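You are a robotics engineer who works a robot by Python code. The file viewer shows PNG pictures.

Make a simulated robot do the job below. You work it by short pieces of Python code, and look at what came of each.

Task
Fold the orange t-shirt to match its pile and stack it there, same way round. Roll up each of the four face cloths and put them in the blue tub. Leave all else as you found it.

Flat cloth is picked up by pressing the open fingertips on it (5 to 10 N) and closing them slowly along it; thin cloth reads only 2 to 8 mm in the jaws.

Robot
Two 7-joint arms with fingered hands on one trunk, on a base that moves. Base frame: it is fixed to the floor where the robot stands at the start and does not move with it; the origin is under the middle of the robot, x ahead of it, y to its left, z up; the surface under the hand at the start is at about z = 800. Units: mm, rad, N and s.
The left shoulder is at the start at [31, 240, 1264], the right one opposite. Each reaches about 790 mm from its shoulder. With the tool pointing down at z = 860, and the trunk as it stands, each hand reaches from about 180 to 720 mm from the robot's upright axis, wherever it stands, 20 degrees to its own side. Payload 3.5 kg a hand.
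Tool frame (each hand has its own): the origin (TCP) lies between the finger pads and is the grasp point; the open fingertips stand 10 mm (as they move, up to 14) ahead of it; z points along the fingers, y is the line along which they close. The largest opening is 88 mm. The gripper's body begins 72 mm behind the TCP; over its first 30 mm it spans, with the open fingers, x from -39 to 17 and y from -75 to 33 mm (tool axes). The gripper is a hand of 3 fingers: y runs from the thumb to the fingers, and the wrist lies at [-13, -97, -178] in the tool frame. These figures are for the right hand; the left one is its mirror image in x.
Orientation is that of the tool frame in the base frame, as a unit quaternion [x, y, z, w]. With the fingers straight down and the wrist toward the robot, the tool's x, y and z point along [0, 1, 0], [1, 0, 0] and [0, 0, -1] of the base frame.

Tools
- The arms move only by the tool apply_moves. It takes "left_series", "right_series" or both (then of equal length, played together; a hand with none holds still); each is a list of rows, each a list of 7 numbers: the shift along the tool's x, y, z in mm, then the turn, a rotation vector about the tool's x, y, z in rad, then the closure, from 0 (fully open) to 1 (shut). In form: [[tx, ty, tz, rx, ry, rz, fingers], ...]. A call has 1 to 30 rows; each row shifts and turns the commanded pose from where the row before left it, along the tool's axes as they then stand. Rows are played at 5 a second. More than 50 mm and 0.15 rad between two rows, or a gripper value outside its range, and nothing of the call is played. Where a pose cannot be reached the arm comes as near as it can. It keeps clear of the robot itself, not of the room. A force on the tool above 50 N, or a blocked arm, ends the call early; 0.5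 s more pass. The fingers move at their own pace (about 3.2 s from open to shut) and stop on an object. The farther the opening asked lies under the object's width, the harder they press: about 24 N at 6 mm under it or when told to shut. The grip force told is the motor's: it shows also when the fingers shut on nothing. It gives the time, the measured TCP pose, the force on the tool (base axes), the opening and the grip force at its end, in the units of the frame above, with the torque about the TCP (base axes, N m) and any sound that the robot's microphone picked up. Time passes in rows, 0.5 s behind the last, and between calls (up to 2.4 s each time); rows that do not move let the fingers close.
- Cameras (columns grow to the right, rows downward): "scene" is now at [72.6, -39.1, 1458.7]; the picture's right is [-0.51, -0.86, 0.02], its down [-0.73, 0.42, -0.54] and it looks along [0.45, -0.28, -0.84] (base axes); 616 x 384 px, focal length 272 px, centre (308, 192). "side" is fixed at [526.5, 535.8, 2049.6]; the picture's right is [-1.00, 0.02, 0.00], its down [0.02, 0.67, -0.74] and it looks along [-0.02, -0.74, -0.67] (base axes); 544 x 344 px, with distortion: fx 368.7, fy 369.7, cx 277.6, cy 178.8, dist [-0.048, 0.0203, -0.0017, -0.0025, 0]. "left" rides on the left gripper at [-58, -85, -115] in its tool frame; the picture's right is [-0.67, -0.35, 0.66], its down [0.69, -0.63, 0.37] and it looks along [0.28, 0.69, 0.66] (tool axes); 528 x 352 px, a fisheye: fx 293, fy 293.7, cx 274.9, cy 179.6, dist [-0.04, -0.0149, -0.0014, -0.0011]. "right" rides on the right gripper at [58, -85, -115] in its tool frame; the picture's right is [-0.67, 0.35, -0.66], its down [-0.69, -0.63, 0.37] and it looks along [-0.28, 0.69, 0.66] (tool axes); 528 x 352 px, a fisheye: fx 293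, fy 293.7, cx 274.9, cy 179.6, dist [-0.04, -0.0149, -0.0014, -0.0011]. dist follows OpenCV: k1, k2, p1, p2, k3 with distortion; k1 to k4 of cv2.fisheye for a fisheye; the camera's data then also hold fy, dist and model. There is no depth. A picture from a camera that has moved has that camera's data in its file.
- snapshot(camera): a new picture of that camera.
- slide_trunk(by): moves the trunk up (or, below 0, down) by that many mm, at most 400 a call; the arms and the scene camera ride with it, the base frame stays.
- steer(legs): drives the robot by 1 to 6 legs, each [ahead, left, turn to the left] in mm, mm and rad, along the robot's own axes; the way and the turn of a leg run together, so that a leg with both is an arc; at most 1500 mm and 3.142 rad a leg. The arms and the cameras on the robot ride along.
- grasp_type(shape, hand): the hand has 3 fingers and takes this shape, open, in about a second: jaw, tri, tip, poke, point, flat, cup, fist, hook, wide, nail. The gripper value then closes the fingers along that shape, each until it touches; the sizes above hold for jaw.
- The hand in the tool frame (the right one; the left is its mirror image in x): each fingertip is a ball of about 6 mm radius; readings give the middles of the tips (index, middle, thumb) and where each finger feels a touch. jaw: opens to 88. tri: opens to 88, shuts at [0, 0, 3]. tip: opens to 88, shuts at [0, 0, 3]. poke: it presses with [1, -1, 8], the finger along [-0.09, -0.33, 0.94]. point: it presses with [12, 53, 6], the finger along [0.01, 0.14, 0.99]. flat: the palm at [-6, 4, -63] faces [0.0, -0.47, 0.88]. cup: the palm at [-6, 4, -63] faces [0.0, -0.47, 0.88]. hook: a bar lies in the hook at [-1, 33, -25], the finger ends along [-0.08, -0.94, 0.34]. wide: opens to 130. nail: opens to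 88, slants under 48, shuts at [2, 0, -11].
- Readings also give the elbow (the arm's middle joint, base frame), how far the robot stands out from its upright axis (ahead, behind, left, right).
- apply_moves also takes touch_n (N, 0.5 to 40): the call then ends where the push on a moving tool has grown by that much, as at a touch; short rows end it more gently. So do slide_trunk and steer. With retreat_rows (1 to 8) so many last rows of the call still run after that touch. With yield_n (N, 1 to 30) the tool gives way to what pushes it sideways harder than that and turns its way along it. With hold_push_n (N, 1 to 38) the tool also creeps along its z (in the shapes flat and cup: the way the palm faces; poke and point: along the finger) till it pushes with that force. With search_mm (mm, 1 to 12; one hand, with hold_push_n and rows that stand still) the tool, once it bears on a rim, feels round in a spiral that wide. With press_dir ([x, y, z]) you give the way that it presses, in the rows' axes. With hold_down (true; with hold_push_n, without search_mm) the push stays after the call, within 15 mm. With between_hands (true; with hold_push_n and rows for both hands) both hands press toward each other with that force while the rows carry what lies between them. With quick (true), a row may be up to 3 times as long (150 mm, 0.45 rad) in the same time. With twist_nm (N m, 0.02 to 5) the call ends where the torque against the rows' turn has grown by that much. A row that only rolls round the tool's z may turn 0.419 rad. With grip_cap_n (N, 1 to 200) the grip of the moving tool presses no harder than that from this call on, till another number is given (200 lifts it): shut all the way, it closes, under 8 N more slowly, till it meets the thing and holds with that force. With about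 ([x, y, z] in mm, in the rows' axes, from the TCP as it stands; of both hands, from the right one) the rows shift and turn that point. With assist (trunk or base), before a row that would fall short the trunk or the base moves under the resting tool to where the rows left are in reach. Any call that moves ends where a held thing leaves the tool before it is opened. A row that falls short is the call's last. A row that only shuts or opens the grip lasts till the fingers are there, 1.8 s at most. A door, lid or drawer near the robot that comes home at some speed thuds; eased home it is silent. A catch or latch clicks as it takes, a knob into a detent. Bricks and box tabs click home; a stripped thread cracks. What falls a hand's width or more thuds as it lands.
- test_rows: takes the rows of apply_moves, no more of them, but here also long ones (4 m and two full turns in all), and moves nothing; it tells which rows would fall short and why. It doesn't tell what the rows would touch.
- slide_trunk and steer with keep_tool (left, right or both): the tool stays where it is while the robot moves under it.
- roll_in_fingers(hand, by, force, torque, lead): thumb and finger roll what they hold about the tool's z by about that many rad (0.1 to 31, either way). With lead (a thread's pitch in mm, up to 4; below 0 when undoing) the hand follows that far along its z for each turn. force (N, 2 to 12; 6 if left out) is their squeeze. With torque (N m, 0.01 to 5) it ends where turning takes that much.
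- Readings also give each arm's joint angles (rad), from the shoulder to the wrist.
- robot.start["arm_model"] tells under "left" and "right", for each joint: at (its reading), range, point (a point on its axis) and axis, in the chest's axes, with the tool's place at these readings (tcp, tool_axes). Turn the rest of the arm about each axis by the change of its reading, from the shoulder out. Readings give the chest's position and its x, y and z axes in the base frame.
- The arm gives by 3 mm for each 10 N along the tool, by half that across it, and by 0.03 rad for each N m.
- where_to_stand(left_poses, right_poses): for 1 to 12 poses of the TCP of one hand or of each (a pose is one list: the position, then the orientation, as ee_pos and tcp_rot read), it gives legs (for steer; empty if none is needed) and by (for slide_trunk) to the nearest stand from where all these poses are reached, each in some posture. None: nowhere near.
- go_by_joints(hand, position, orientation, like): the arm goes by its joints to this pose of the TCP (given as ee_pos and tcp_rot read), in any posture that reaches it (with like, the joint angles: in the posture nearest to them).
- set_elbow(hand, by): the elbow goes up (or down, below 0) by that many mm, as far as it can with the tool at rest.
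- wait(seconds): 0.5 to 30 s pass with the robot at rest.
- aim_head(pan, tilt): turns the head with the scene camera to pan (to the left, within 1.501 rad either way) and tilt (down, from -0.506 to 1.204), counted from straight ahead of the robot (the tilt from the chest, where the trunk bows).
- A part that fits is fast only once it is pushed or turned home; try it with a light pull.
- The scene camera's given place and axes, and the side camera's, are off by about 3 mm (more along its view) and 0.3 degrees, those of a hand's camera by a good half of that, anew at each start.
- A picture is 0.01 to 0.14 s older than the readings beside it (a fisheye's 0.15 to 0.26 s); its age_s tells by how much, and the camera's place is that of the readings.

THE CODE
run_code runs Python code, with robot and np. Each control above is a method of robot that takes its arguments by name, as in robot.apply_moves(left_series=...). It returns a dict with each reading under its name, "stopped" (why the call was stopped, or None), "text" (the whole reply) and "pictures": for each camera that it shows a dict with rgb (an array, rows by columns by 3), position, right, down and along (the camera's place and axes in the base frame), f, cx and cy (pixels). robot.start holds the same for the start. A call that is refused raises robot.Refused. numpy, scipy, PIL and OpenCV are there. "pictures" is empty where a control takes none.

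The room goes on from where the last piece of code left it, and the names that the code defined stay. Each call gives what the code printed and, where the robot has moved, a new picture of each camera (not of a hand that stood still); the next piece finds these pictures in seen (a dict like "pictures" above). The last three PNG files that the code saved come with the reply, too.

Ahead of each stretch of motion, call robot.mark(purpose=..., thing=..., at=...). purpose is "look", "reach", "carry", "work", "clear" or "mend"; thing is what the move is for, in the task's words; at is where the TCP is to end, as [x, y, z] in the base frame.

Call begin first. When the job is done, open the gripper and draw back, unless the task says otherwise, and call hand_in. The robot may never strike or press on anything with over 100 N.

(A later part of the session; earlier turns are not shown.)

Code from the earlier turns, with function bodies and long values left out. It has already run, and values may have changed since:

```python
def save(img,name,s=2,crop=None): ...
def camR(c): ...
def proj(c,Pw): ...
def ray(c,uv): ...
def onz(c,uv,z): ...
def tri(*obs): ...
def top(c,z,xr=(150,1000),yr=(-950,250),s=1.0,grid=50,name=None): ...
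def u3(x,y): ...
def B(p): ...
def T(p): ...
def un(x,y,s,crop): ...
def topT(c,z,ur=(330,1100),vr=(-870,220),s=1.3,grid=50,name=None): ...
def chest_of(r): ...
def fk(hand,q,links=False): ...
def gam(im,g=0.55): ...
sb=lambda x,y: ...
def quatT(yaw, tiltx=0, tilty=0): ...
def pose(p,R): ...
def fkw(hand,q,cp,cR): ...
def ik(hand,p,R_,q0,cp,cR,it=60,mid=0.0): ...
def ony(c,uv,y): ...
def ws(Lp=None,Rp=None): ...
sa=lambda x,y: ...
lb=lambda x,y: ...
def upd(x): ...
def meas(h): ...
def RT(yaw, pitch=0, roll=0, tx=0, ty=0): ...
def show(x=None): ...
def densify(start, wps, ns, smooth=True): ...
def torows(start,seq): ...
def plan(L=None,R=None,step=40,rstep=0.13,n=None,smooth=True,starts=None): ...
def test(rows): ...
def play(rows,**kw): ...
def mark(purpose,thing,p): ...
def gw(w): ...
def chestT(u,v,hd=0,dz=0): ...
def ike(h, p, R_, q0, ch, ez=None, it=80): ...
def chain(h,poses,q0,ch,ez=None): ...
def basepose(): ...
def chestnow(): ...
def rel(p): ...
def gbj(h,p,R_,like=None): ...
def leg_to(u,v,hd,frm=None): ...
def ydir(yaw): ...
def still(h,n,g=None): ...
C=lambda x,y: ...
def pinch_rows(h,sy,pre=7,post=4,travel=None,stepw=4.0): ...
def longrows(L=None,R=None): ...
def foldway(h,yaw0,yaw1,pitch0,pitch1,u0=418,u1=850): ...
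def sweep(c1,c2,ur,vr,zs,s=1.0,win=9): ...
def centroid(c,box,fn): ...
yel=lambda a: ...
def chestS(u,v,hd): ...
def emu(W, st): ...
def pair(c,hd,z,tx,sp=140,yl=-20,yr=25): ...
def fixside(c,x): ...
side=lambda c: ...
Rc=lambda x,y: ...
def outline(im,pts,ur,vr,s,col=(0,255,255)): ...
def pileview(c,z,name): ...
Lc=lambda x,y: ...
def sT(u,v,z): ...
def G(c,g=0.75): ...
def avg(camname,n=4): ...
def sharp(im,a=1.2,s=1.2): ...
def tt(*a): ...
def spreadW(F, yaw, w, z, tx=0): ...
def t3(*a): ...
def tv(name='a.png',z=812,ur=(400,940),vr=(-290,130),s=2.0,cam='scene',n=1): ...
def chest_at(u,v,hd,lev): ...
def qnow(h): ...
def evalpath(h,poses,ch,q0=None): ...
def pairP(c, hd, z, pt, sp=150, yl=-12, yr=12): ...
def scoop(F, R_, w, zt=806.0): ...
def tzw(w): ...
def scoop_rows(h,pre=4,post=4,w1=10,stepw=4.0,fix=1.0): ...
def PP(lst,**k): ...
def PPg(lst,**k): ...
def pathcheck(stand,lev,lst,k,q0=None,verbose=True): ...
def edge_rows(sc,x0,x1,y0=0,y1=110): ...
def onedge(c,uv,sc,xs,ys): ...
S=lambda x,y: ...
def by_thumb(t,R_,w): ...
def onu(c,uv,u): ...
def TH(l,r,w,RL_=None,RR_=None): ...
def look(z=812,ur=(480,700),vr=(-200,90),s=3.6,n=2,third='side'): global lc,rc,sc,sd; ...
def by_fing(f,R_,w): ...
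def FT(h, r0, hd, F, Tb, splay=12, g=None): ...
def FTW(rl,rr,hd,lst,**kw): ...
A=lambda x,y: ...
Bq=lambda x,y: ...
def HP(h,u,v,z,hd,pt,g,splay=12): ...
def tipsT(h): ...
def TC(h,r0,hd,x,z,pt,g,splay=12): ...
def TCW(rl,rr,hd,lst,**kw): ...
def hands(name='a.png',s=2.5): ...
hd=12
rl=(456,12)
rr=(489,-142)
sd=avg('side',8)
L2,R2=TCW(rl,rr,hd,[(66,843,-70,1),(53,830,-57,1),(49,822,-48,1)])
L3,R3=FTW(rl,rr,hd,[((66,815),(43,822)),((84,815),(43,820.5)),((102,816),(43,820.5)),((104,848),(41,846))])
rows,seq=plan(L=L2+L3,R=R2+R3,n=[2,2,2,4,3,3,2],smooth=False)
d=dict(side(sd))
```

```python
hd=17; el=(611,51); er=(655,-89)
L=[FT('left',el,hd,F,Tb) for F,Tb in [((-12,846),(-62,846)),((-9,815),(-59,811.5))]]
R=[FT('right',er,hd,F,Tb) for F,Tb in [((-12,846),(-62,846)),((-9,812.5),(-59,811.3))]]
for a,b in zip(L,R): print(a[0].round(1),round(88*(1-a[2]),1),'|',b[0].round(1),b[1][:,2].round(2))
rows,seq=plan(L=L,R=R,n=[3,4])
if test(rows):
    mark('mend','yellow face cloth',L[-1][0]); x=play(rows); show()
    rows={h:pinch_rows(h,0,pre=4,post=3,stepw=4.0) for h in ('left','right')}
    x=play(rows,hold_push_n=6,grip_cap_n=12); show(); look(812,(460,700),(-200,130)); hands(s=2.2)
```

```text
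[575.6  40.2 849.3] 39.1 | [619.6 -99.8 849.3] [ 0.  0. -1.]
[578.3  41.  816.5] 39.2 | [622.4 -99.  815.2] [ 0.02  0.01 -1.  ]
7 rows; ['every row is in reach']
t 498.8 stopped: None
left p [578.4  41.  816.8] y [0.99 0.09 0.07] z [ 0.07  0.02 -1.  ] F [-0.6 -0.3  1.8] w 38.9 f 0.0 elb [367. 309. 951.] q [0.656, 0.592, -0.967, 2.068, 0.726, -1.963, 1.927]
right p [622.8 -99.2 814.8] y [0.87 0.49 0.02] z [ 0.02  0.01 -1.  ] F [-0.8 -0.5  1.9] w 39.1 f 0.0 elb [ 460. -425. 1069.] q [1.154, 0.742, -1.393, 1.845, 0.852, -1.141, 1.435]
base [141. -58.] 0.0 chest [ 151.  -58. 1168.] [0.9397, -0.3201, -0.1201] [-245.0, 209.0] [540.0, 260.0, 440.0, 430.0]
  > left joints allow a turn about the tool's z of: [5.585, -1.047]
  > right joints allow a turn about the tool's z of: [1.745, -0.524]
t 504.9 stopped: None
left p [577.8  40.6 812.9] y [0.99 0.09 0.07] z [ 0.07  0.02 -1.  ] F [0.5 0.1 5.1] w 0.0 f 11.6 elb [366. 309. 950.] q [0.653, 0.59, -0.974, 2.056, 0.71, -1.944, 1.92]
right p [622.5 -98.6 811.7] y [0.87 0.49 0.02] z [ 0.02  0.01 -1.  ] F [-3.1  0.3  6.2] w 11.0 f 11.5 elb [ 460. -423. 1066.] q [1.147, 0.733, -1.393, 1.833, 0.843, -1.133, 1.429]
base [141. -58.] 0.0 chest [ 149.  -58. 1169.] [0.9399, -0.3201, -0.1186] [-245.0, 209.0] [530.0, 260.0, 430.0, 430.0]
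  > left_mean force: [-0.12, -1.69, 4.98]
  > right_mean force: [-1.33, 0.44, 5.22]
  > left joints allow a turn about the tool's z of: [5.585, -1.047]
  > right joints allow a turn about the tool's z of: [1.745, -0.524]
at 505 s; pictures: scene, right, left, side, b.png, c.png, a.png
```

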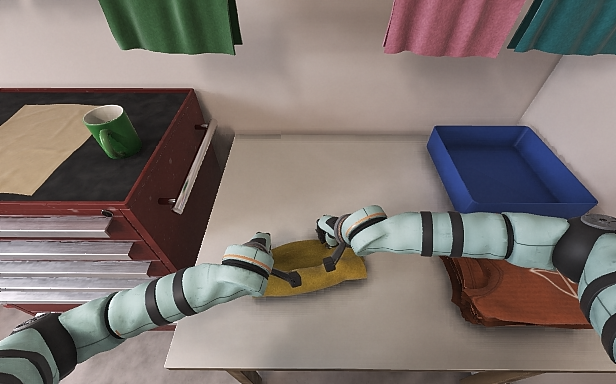

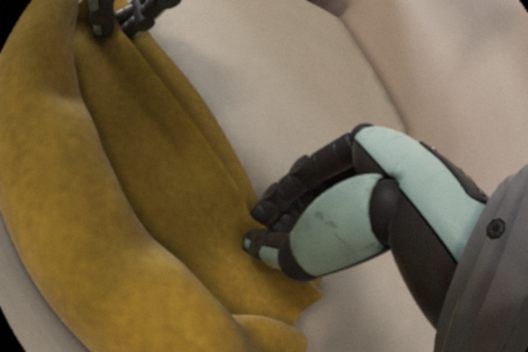

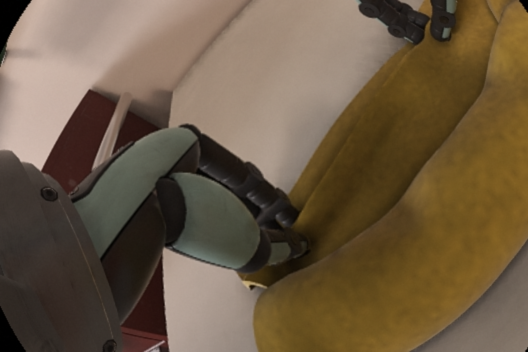

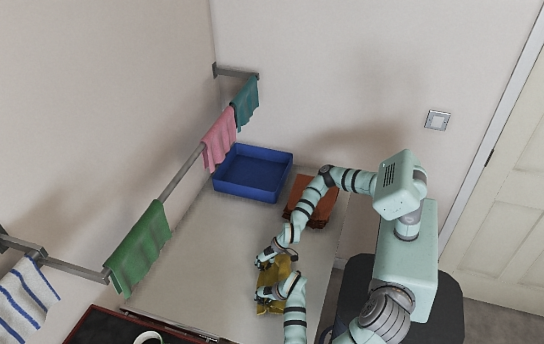

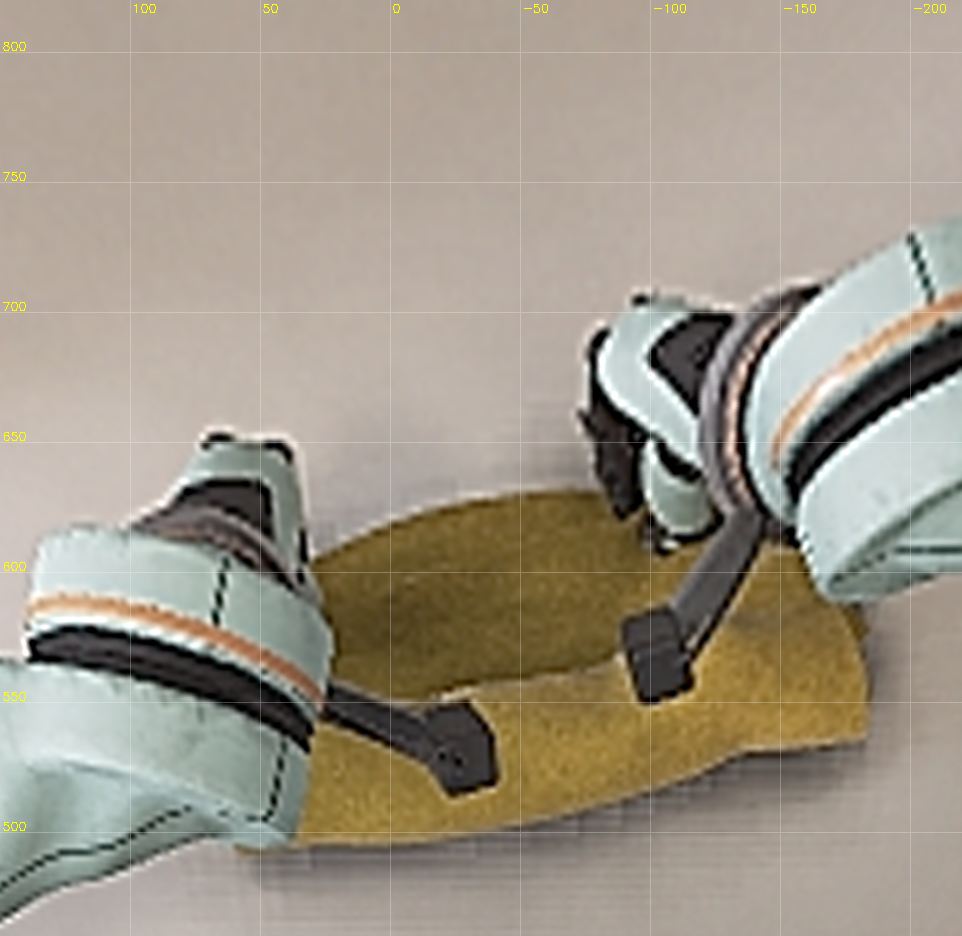

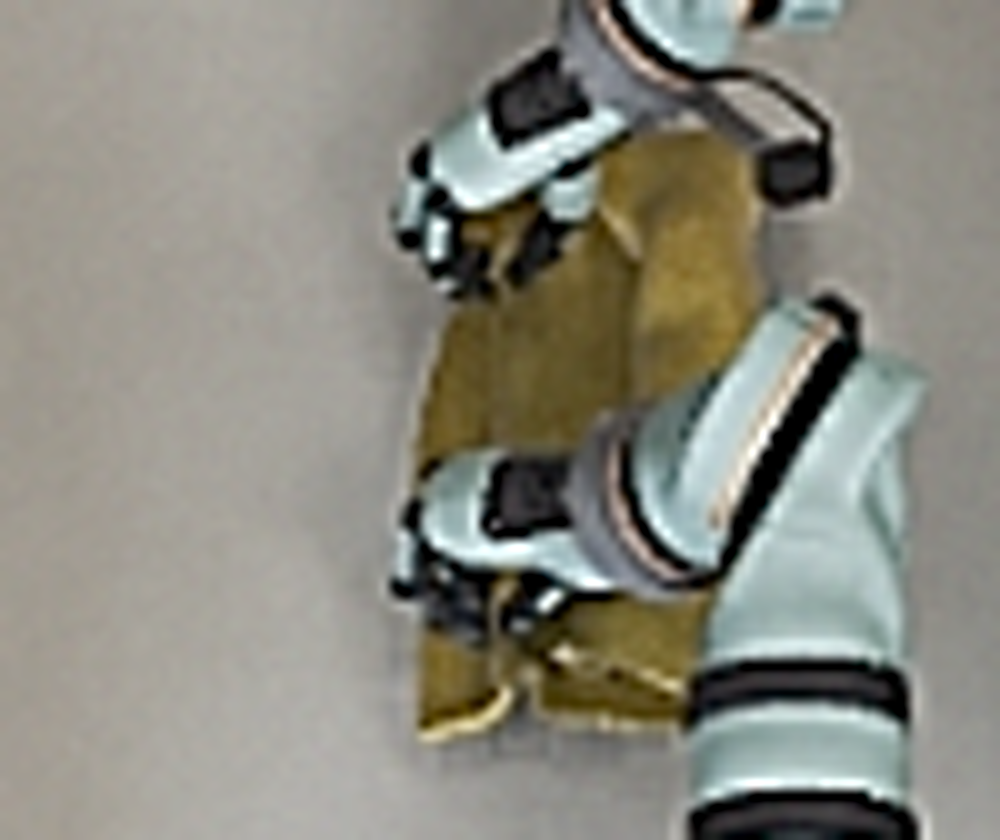

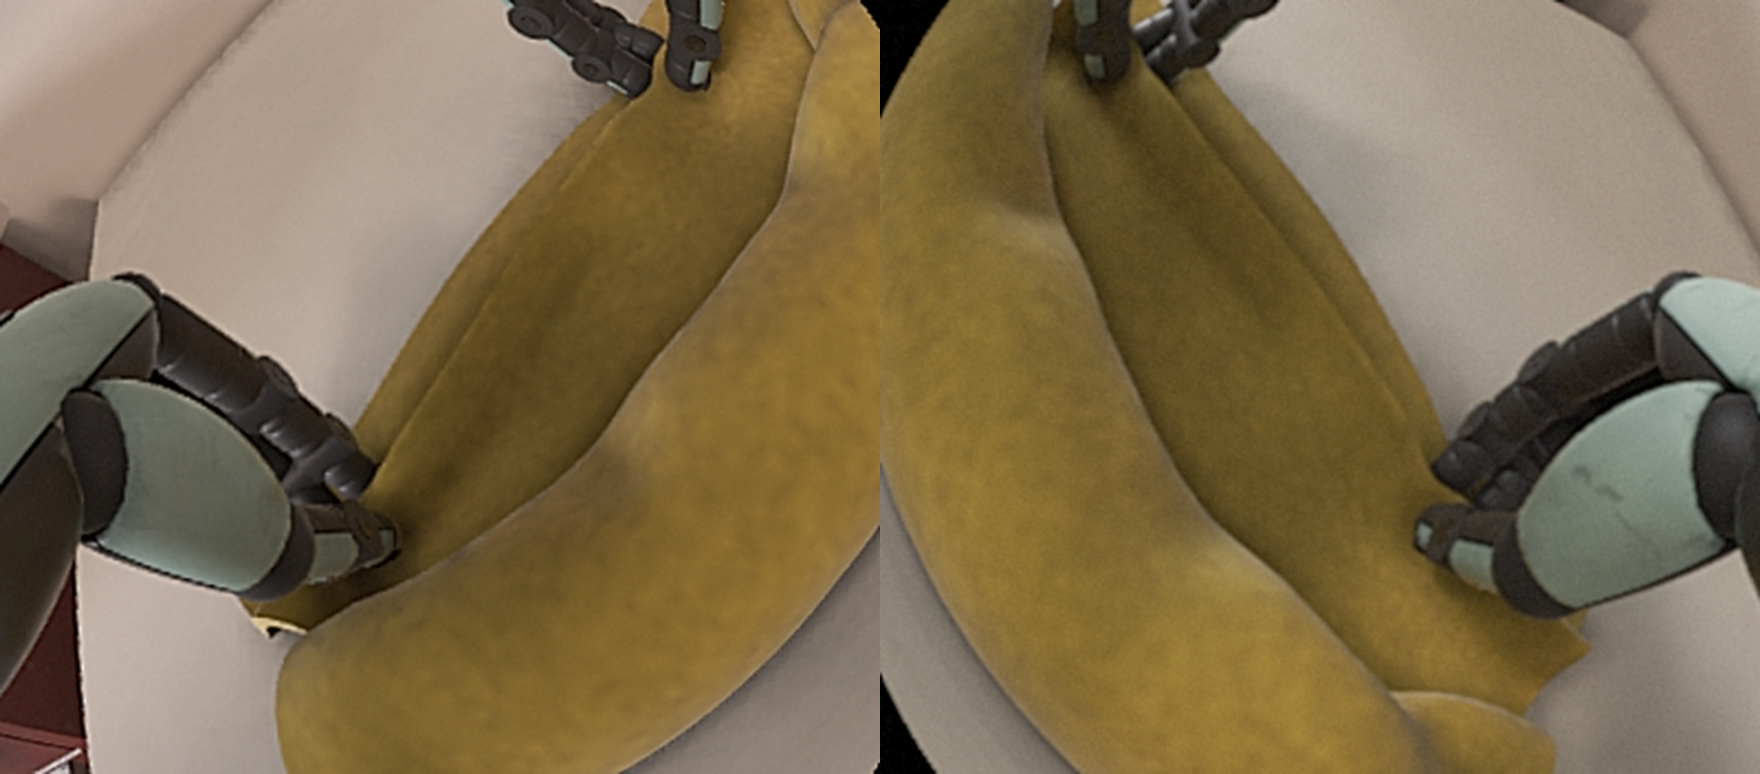

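```python
pl,Rl_=meas('left'); pr,Rr_=meas('right')
L=[(pl+[0,0,1],Rl_,1),(pl+[0,0,8],Rl_,1),(pl+[0,0,45],Rl_,1)]; R=[(pr+[0,0,1],Rr_,1),(pr+[0,0,8],Rr_,1),(pr+[0,0,45],Rr_,1)]
rows,seq=plan(L=L,R=R,n=[3,2,3],smooth=False)
mark('mend','yellow face cloth',L[-1][0]); x=play(rows,grip_cap_n=18); show(); look(812,(460,700),(-200,130)); hands(s=2.2)
```

```text
t 506.9 stopped: None
left p [578.4  41.3 855.6] y [0.99 0.09 0.07] z [ 0.07  0.02 -1.  ] F [ 0.5 -1.  -1.8] w 0.0 f 17.7 elb [373. 304. 953.] q [0.672, 0.572, -0.878, 2.145, 0.855, -2.126, 1.946]
right p [622.6 -99.3 855. ] y [0.87 0.49 0.02] z [ 0.02  0.01 -1.  ] F [-1.3  1.4  0.9] w 7.0 f 17.9 elb [ 465. -431. 1091.] q [1.215, 0.785, -1.354, 1.922, 0.962, -1.216, 1.449]
base [141. -58.] 0.0 chest [ 151.  -58. 1169.] [0.9398, -0.3201, -0.1199] [-245.0, 209.0] [520.0, 260.0, 430.0, 440.0]
  > left joints allow a turn about the tool's z of: [5.585, -0.873]
  > right joints allow a turn about the tool's z of: [1.222, -0.524]
at 508 s; pictures: scene, right, left, side, b.png, c.png, a.png
```

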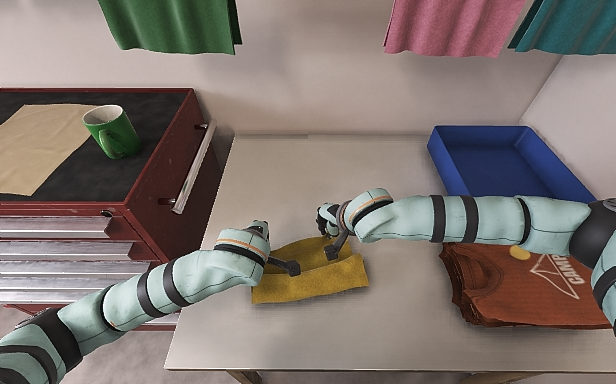

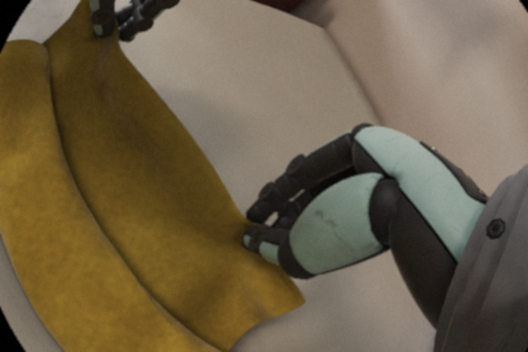

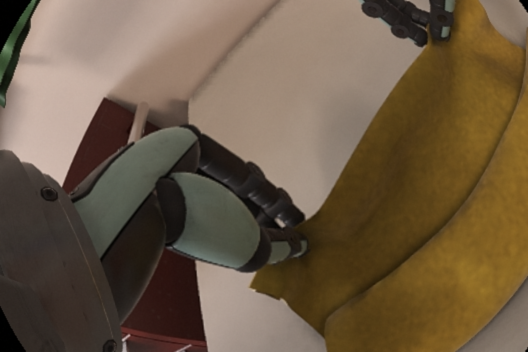

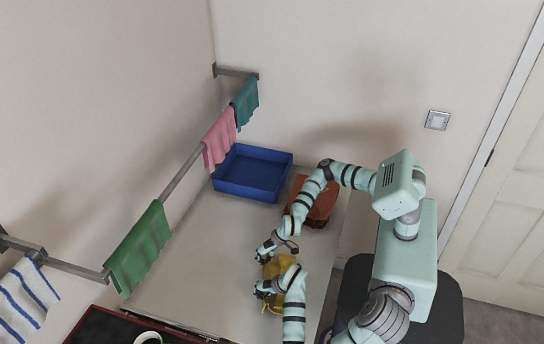

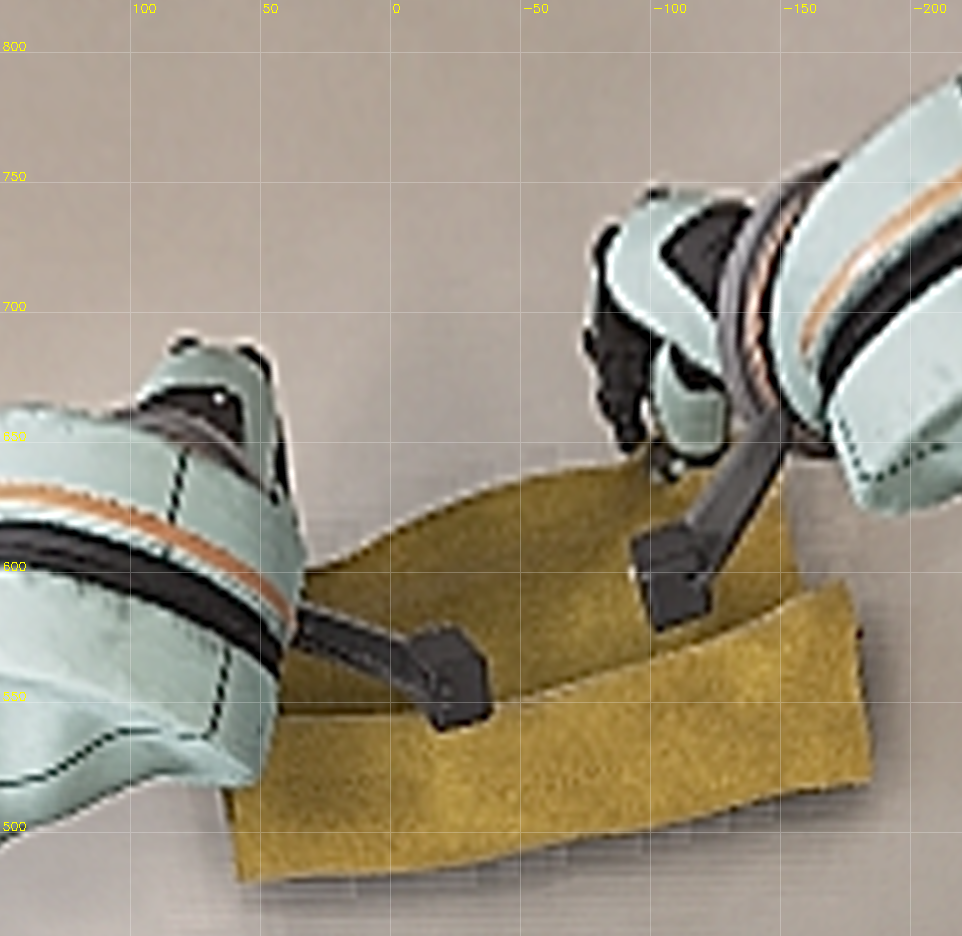

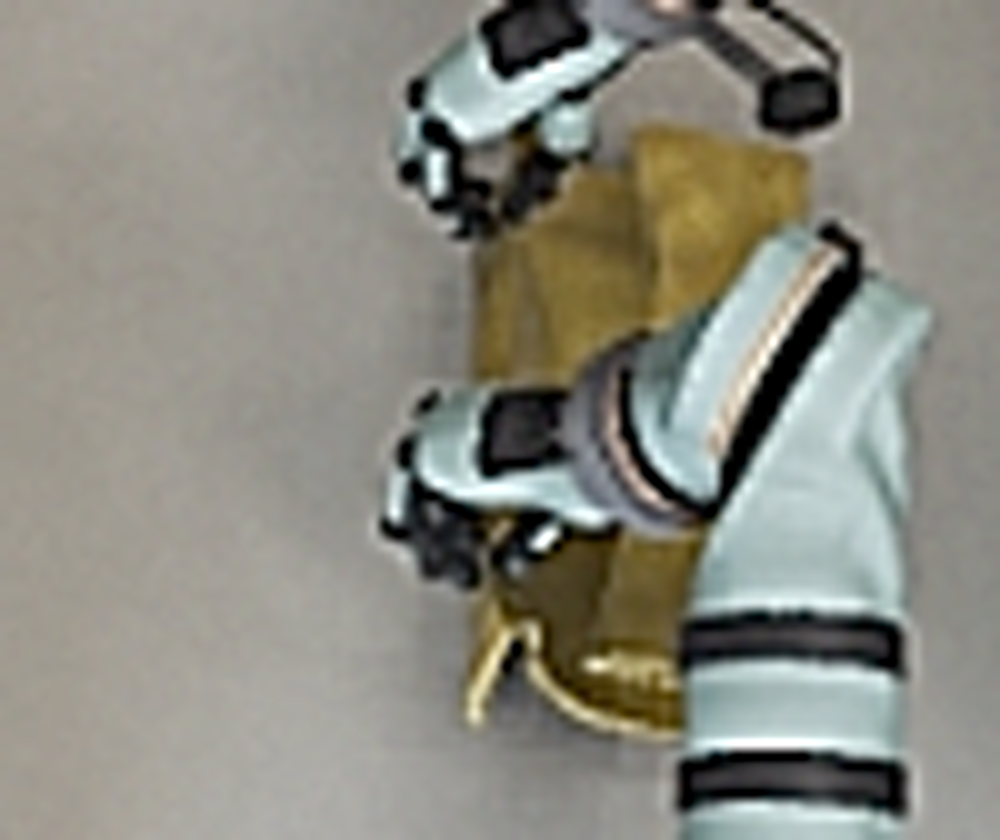

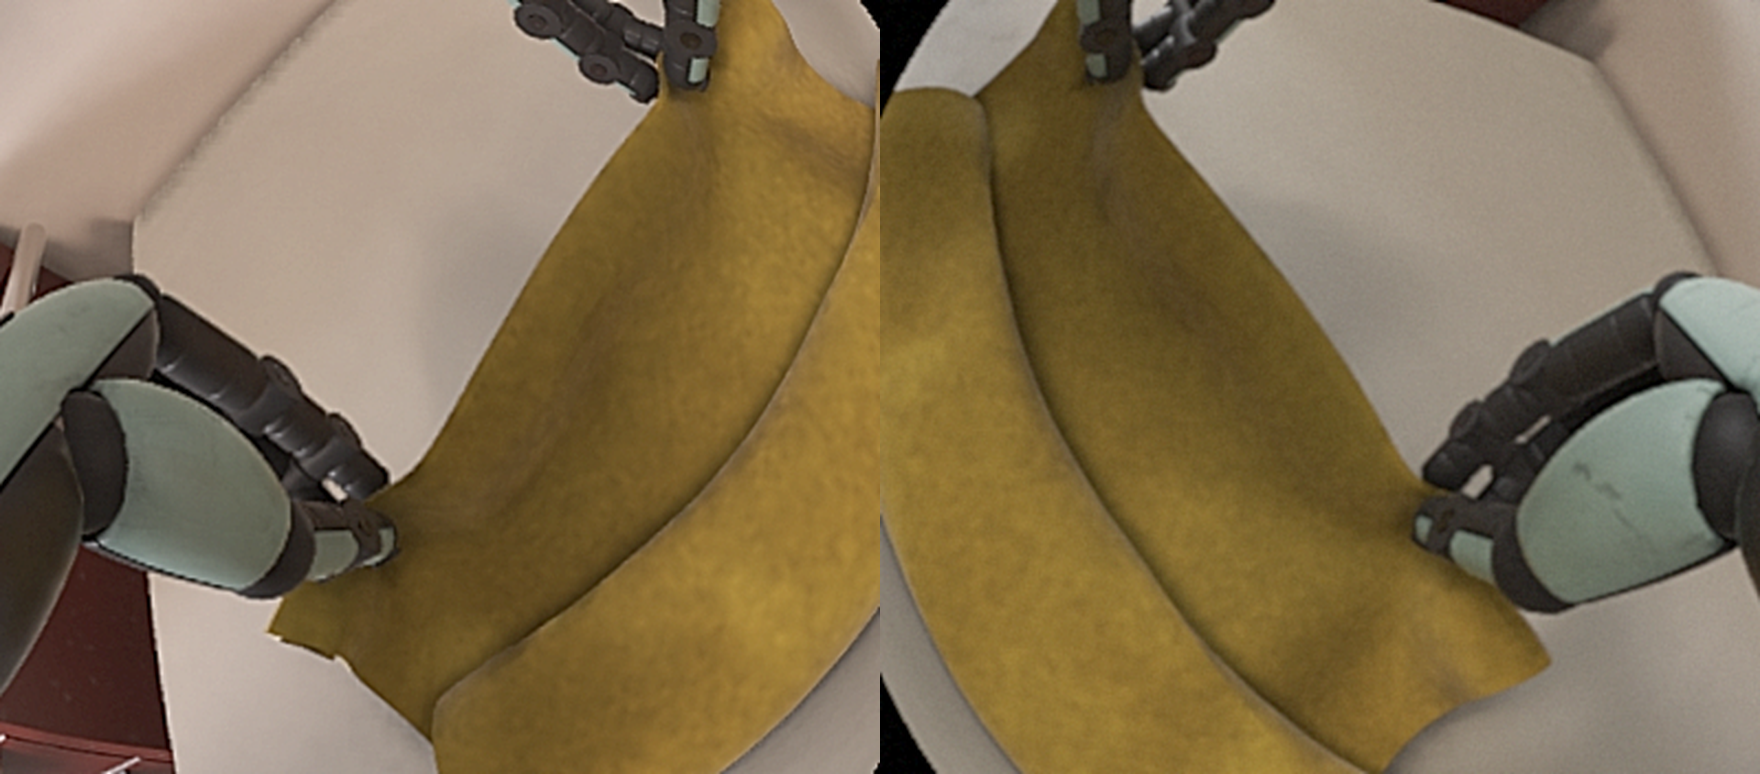

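```python
L,R=PPg([((592,-32),15,930,3,1),((590,-38),10,1020,6,1),((630,-45),4,1090,10,1),((720,-50),0,1112,16,1),((790,-50),0,1110,20,1)],sp=146)
rows,seq=plan(L=L,R=R,step=32)
if test(rows):
    mark('mend','yellow face cloth',L[-1][0]); x=play(rows); show()
    sd=avg('side',3); q=proj(side(sd),B([790,-50,960])).round().astype(int)
    save(gam(sharp(sd['rgb']),0.8),'c.png',7,(q[0]-70,q[1]-70,q[0]+70,q[1]+70))
    sc=avg('scene',2); save(gam(sharp(sc['rgb']),0.8),'b.png',4,(190,0,430,260))
    lc=avg('left',2); rc=avg('right',2); hands(s=2.2)
```

```text
16 rows; ['every row is in reach']
t 511.5 stopped: None
left p [ 790.1   23.3 1109.6] y [ 0.92 -0.21  0.33] z [ 0.34  0.   -0.94] F [ 0.8 -0.4  0.5] w 0.0 f 17.7 elb [ 490.  253. 1101.] q [1.281, 0.543, -0.559, 1.58, 1.018, -1.714, 1.155]
right p [ 789.4 -123.4 1110.2] y [0.92 0.21 0.34] z [ 0.35 -0.   -0.94] F [-2.3  0.3  0.5] w 6.4 f 17.8 elb [ 491. -400. 1211.] q [1.621, 0.806, -1.15, 1.59, 1.182, -1.384, 1.431]
base [141. -58.] 0.0 chest [ 152.  -58. 1169.] [0.9397, -0.32, -0.121] [-245.0, 209.0] [680.0, 260.0, 380.0, 410.0]
  > left joints allow a turn about the tool's z of: [1.745, -1.92]
  > right joints allow a turn about the tool's z of: [1.396, -1.745]
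at 515 s; pictures: scene, right, left, side, c.png, b.png, a.png
```

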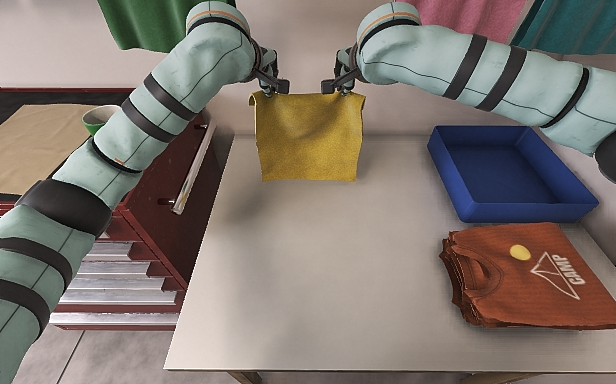

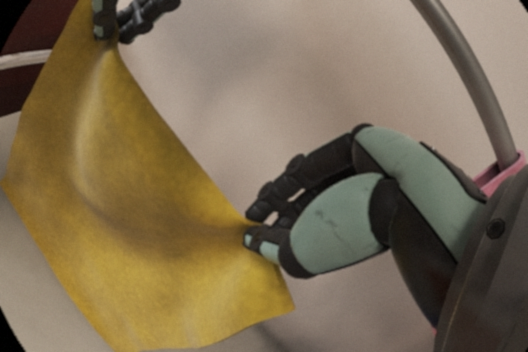

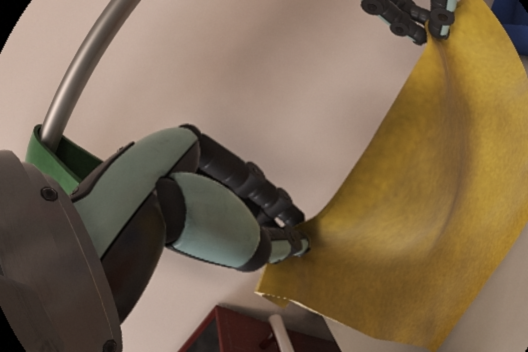

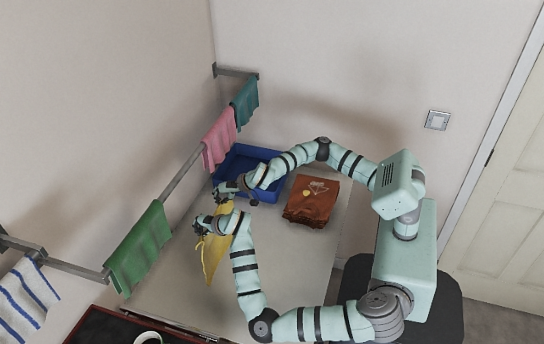

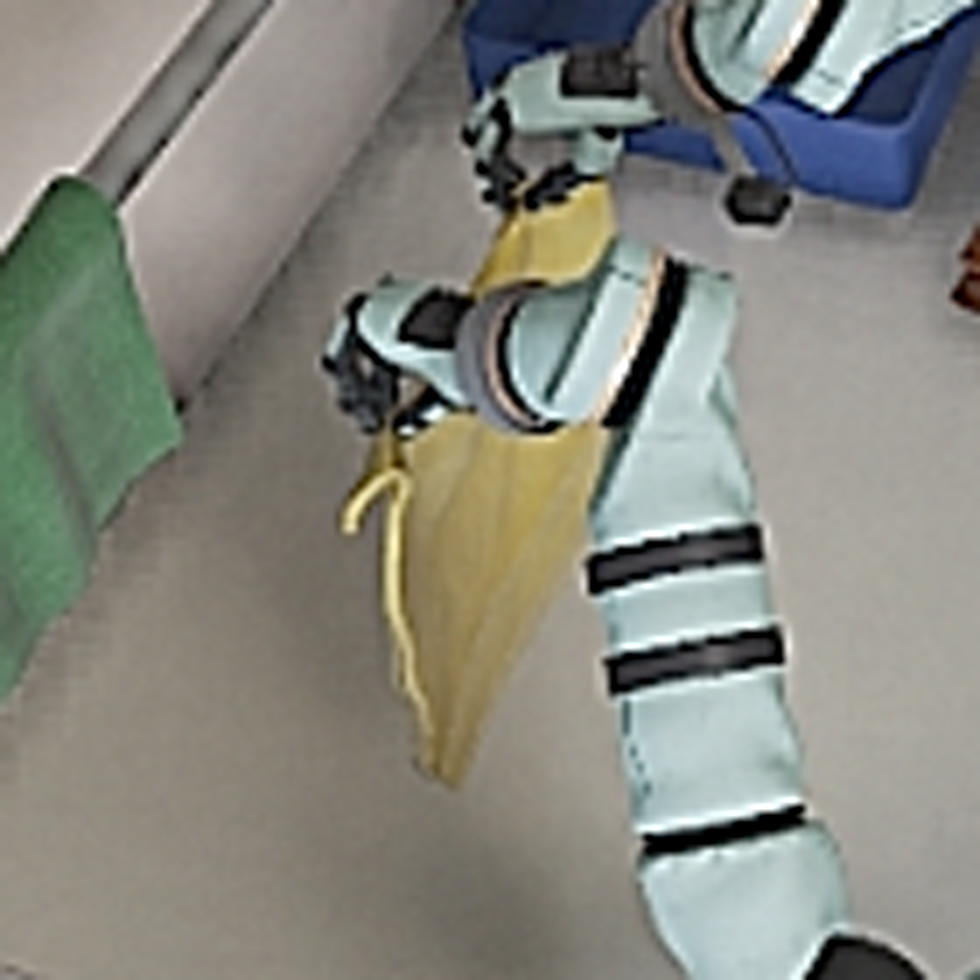

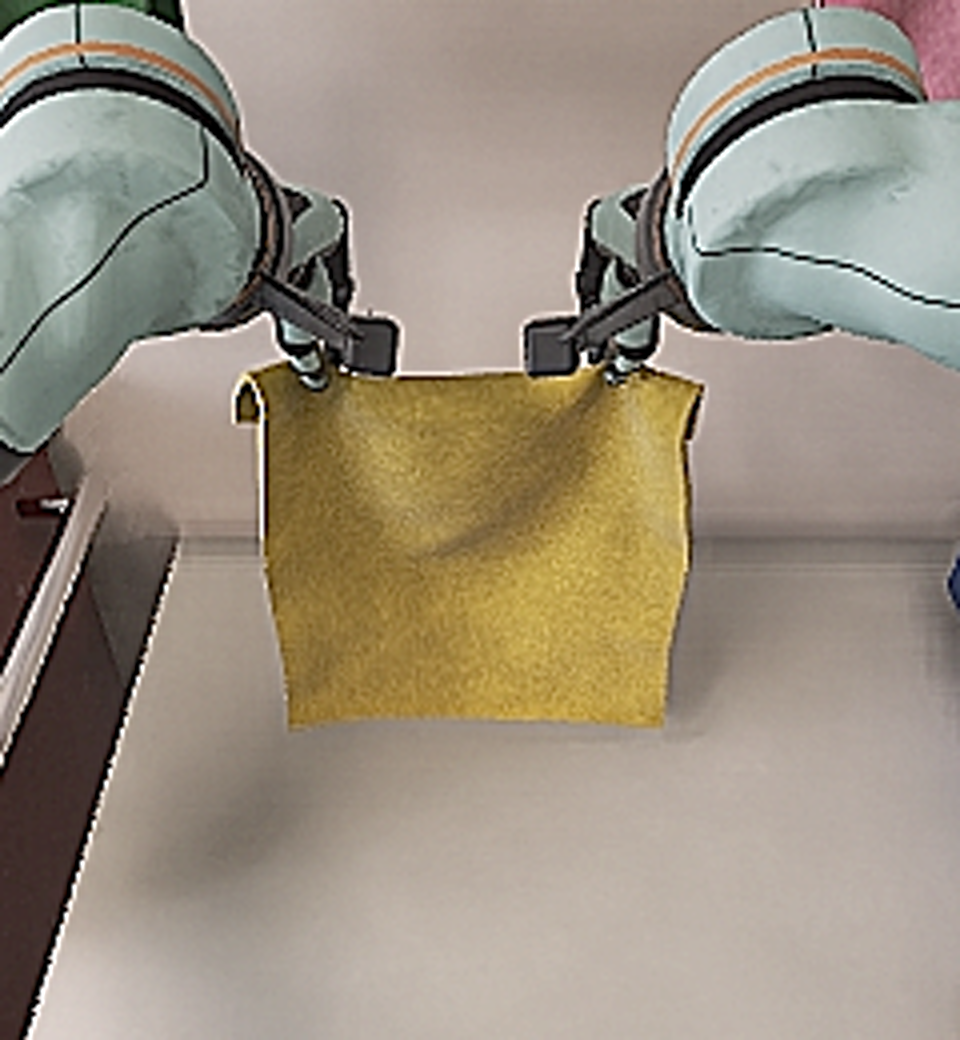

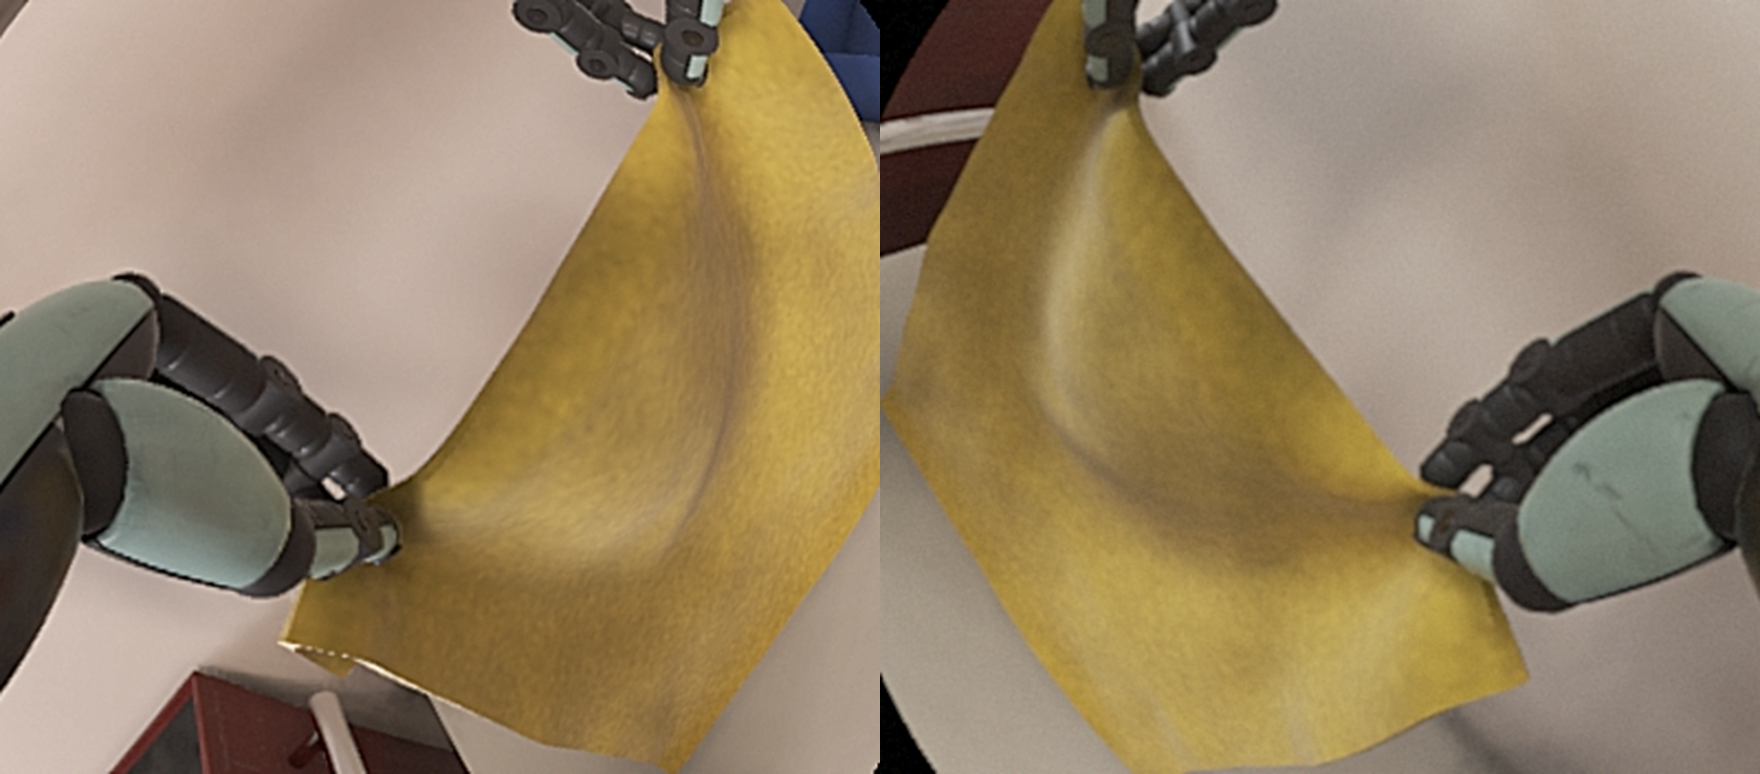

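```python
c1=un(288,728,4,(190,0)); c2=un(458,786,7,(q[0]-70,q[1]-70))
print(t3((sc,c1),(side(sd),c2)))
print(onu(sc,un(665,728,4,(190,0)),785), onu(sc,c1,785))
print(t3((sc,un(240,422,4,(190,0))),(side(sd),un(350,530,7,(q[0]-70,q[1]-70)))), t3((sc,un(250,378,4,(190,0))),(side(sd),un(398,472,7,(q[0]-70,q[1]-70)))))
```

```text
(array([772.1,  65.3, 865. ]), [0.6, 0.6])
[ 785.         -182.26565594  853.72591521] [785.          68.13845315 852.44335996]
(array([ 797.2,   66. , 1071.6]), [1.5, 1.5]) (array([ 773.8,   52.2, 1108.3]), [0.7, 0.7])
at 515 s; pictures: none, as the robot has not moved
```

```python
L,R=PPg([((772,-50),0,1064,18,1),((720,-50),0,1036,15,1),((668,-50),0,1003,12,1),((610,-50),0,952,8,1),((552,-50),0,897,2,1),((505,-50),0,862,-10,1)],sp=148)
rows,seq=plan(L=L,R=R,step=26)
if test(rows):
    mark('work','yellow face cloth',L[-1][0]); x=play(rows); show(); look(812,(440,820),(-200,100)); hands(s=2.2)
```

```text
18 rows; ['every row is in reach']
t 518.9 stopped: None
left p [505.5  23.5 860.4] y [ 0.96 -0.21 -0.17] z [-0.18  0.   -0.98] F [ 0.7 -1.7  0.3] w 0.0 f 18.1 elb [355. 305. 940.] q [0.597, 0.553, -0.777, 2.279, 1.21, -2.215, 1.758]
right p [ 505.1 -123.6  861.9] y [ 0.96  0.21 -0.17] z [-0.18  0.   -0.98] F [-0.4 -0.3  0.9] w 6.4 f 17.6 elb [ 461. -440. 1095.] q [1.218, 0.824, -1.414, 2.283, 1.208, -1.71, 2.115]
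base [141. -58.] 0.0 chest [ 151.  -58. 1168.] [0.9397, -0.3201, -0.1203] [-245.0, 209.0] [420.0, 260.0, 430.0, 450.0]
  > left joints allow a turn about the tool's z of: [5.585, -0.349]
  > right joints allow a turn about the tool's z of: [0.524, -5.585]
at 519 s; pictures: scene, right, left, side, b.png, c.png, a.png
```

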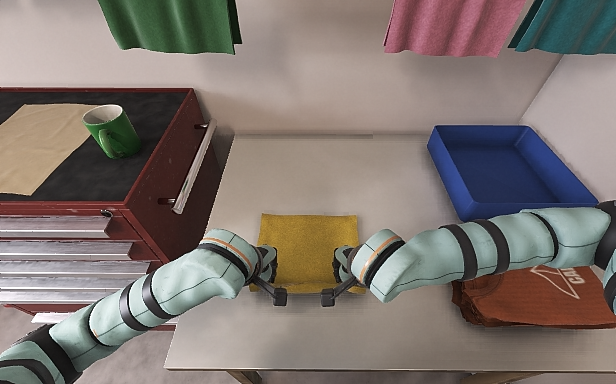

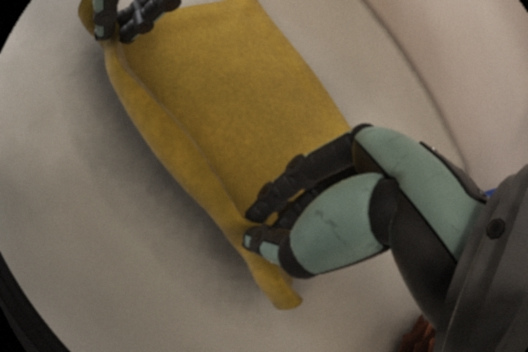

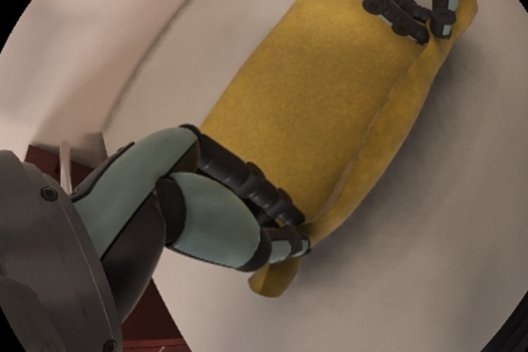

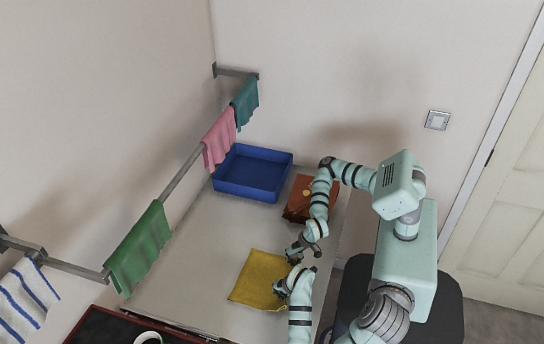

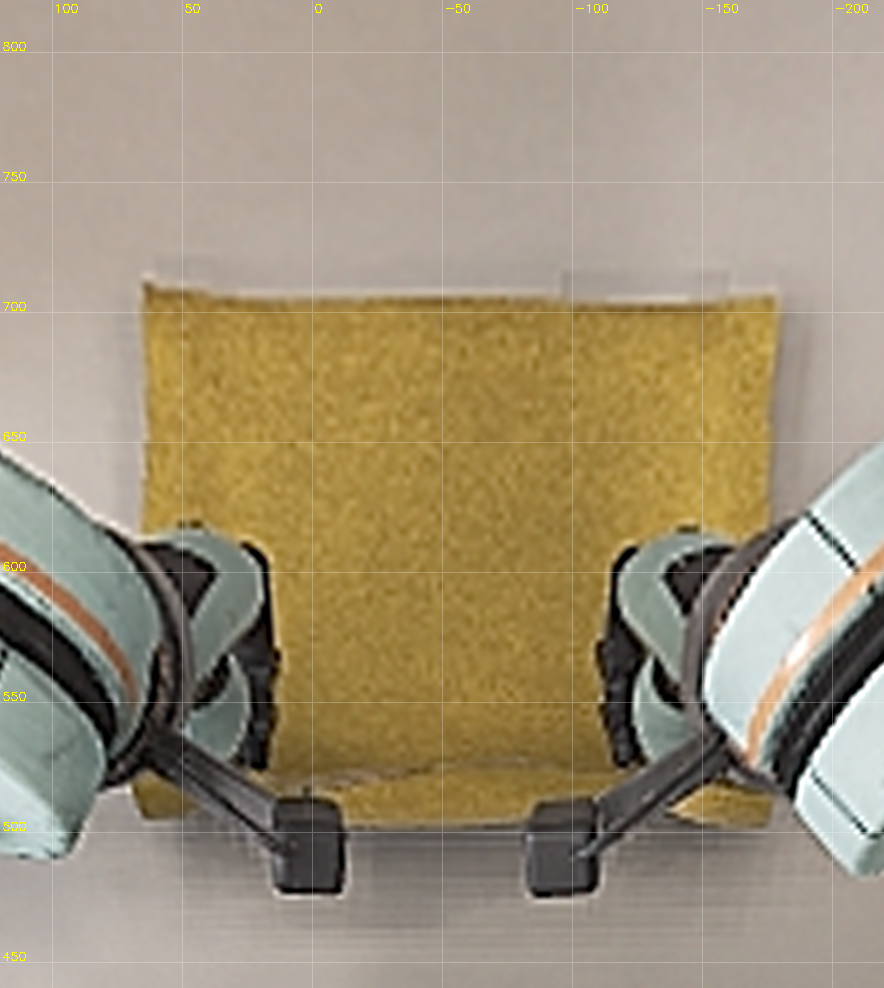

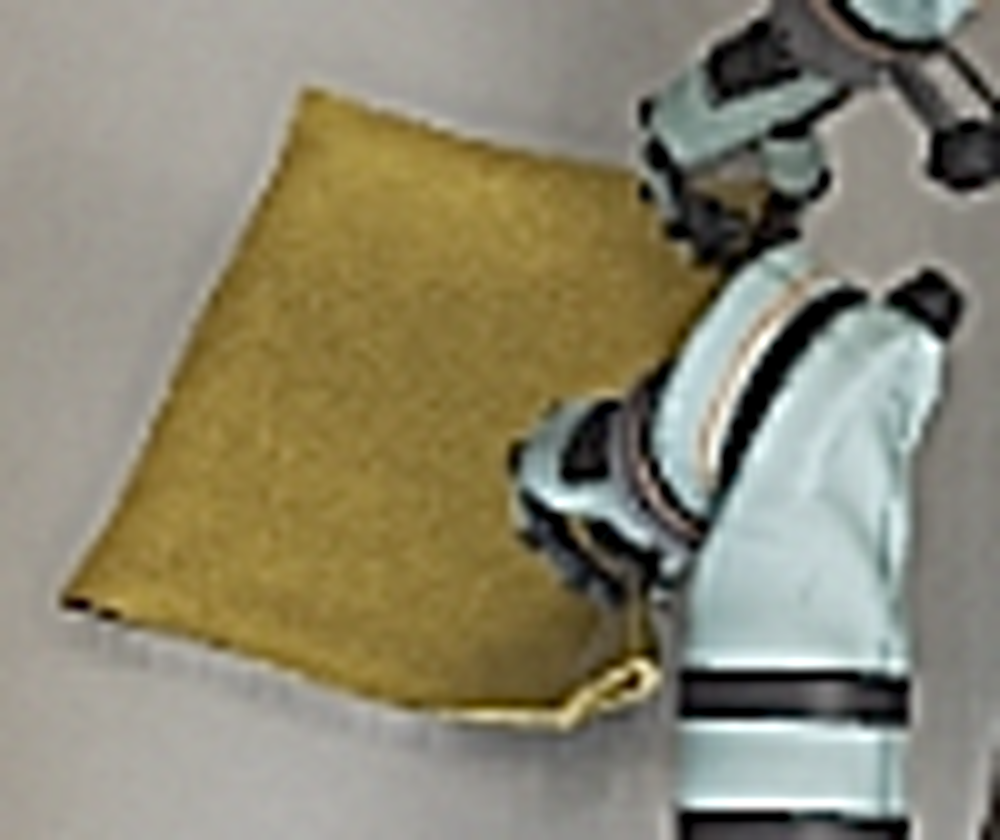

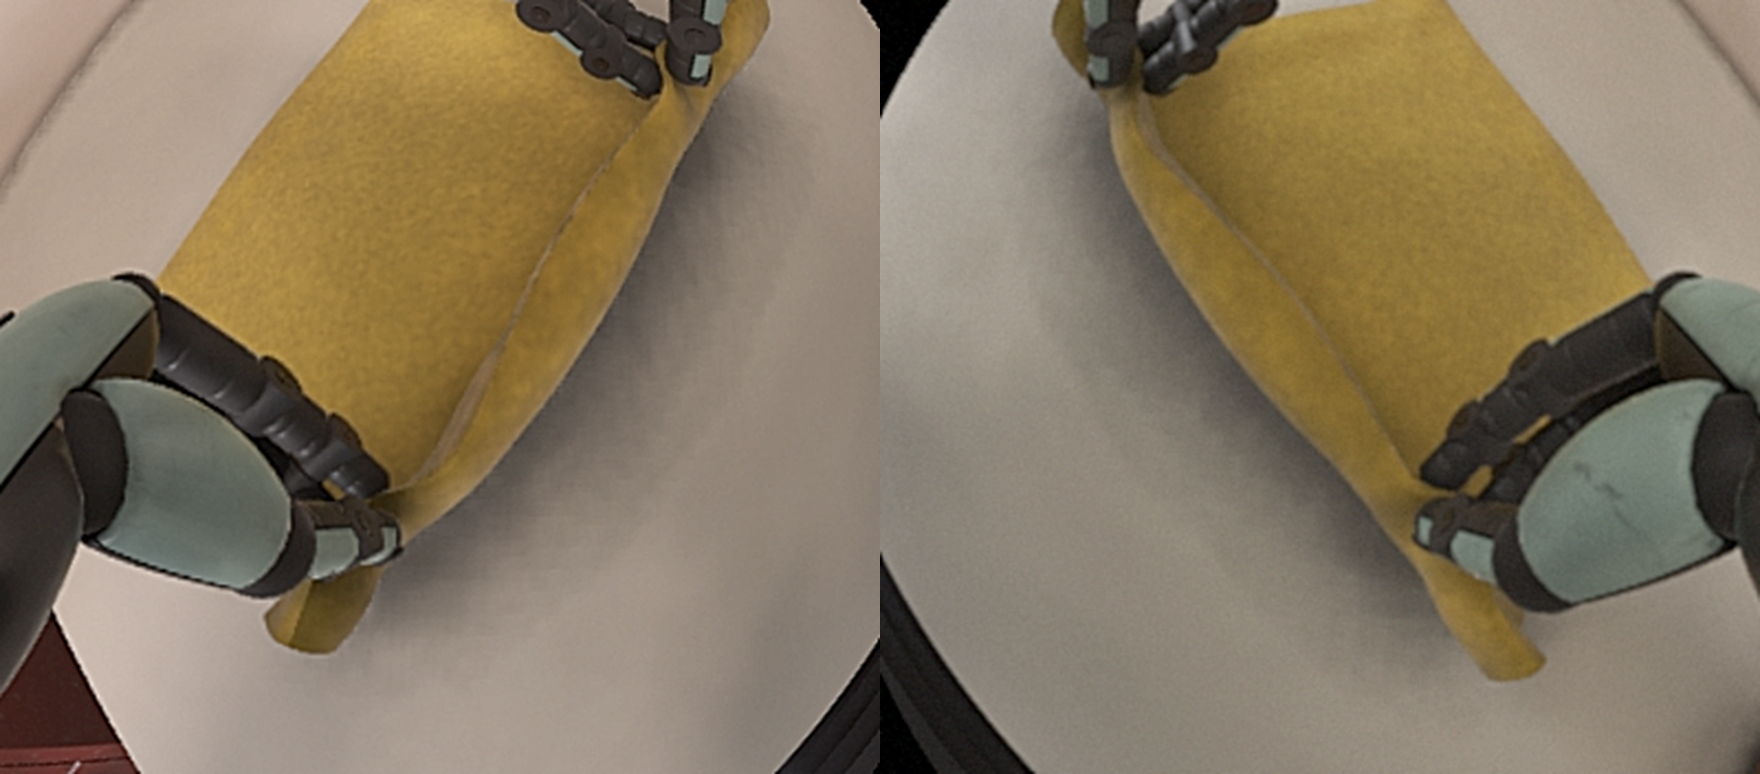

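```python
L,R=PPg([((530,-50),0,862,-28,1),((556,-50),0,853,-45,1),((574,-50),0,837,-55,1),((567,-50),0,826,-53,1),((561,-50),0,823,-50,1)],sp=148)
rows,seq=plan(L=L,R=R,n=[3,3,2,2,1])
if test(rows):
    mark('work','yellow face cloth',L[-1][0]); x=play(rows); show(); look(815,(440,820),(-200,100)); hands(s=2.2)
```

```text
11 rows; ['every row is in reach']
t 521.5 stopped: None
left p [560.8  24.4 823.9] y [ 0.63 -0.21 -0.75] z [-0.76  0.   -0.65] F [ 1.6 -4.   1.1] w 0.0 f 17.5 elb [427. 254. 982.] q [0.878, 0.435, -0.71, 1.459, 1.892, -2.257, 1.545]
right p [ 561.  -123.8  823.4] y [ 0.63  0.21 -0.75] z [-0.76 -0.   -0.65] F [-0.5 -0.1 -0.1] w 4.9 f 17.6 elb [ 481. -388. 1086.] q [1.26, 0.637, -1.342, 1.456, 2.046, -1.6, 1.347]
base [141. -58.] 0.0 chest [ 151.  -58. 1169.] [0.9398, -0.3201, -0.1199] [-245.0, 209.0] [550.0, 260.0, 390.0, 400.0]
  > left joints allow a turn about the tool's z of: [1.571, -1.396]
  > right joints allow a turn about the tool's z of: [1.396, -1.571]
at 522 s; pictures: scene, right, left, side, b.png, c.png, a.png
```

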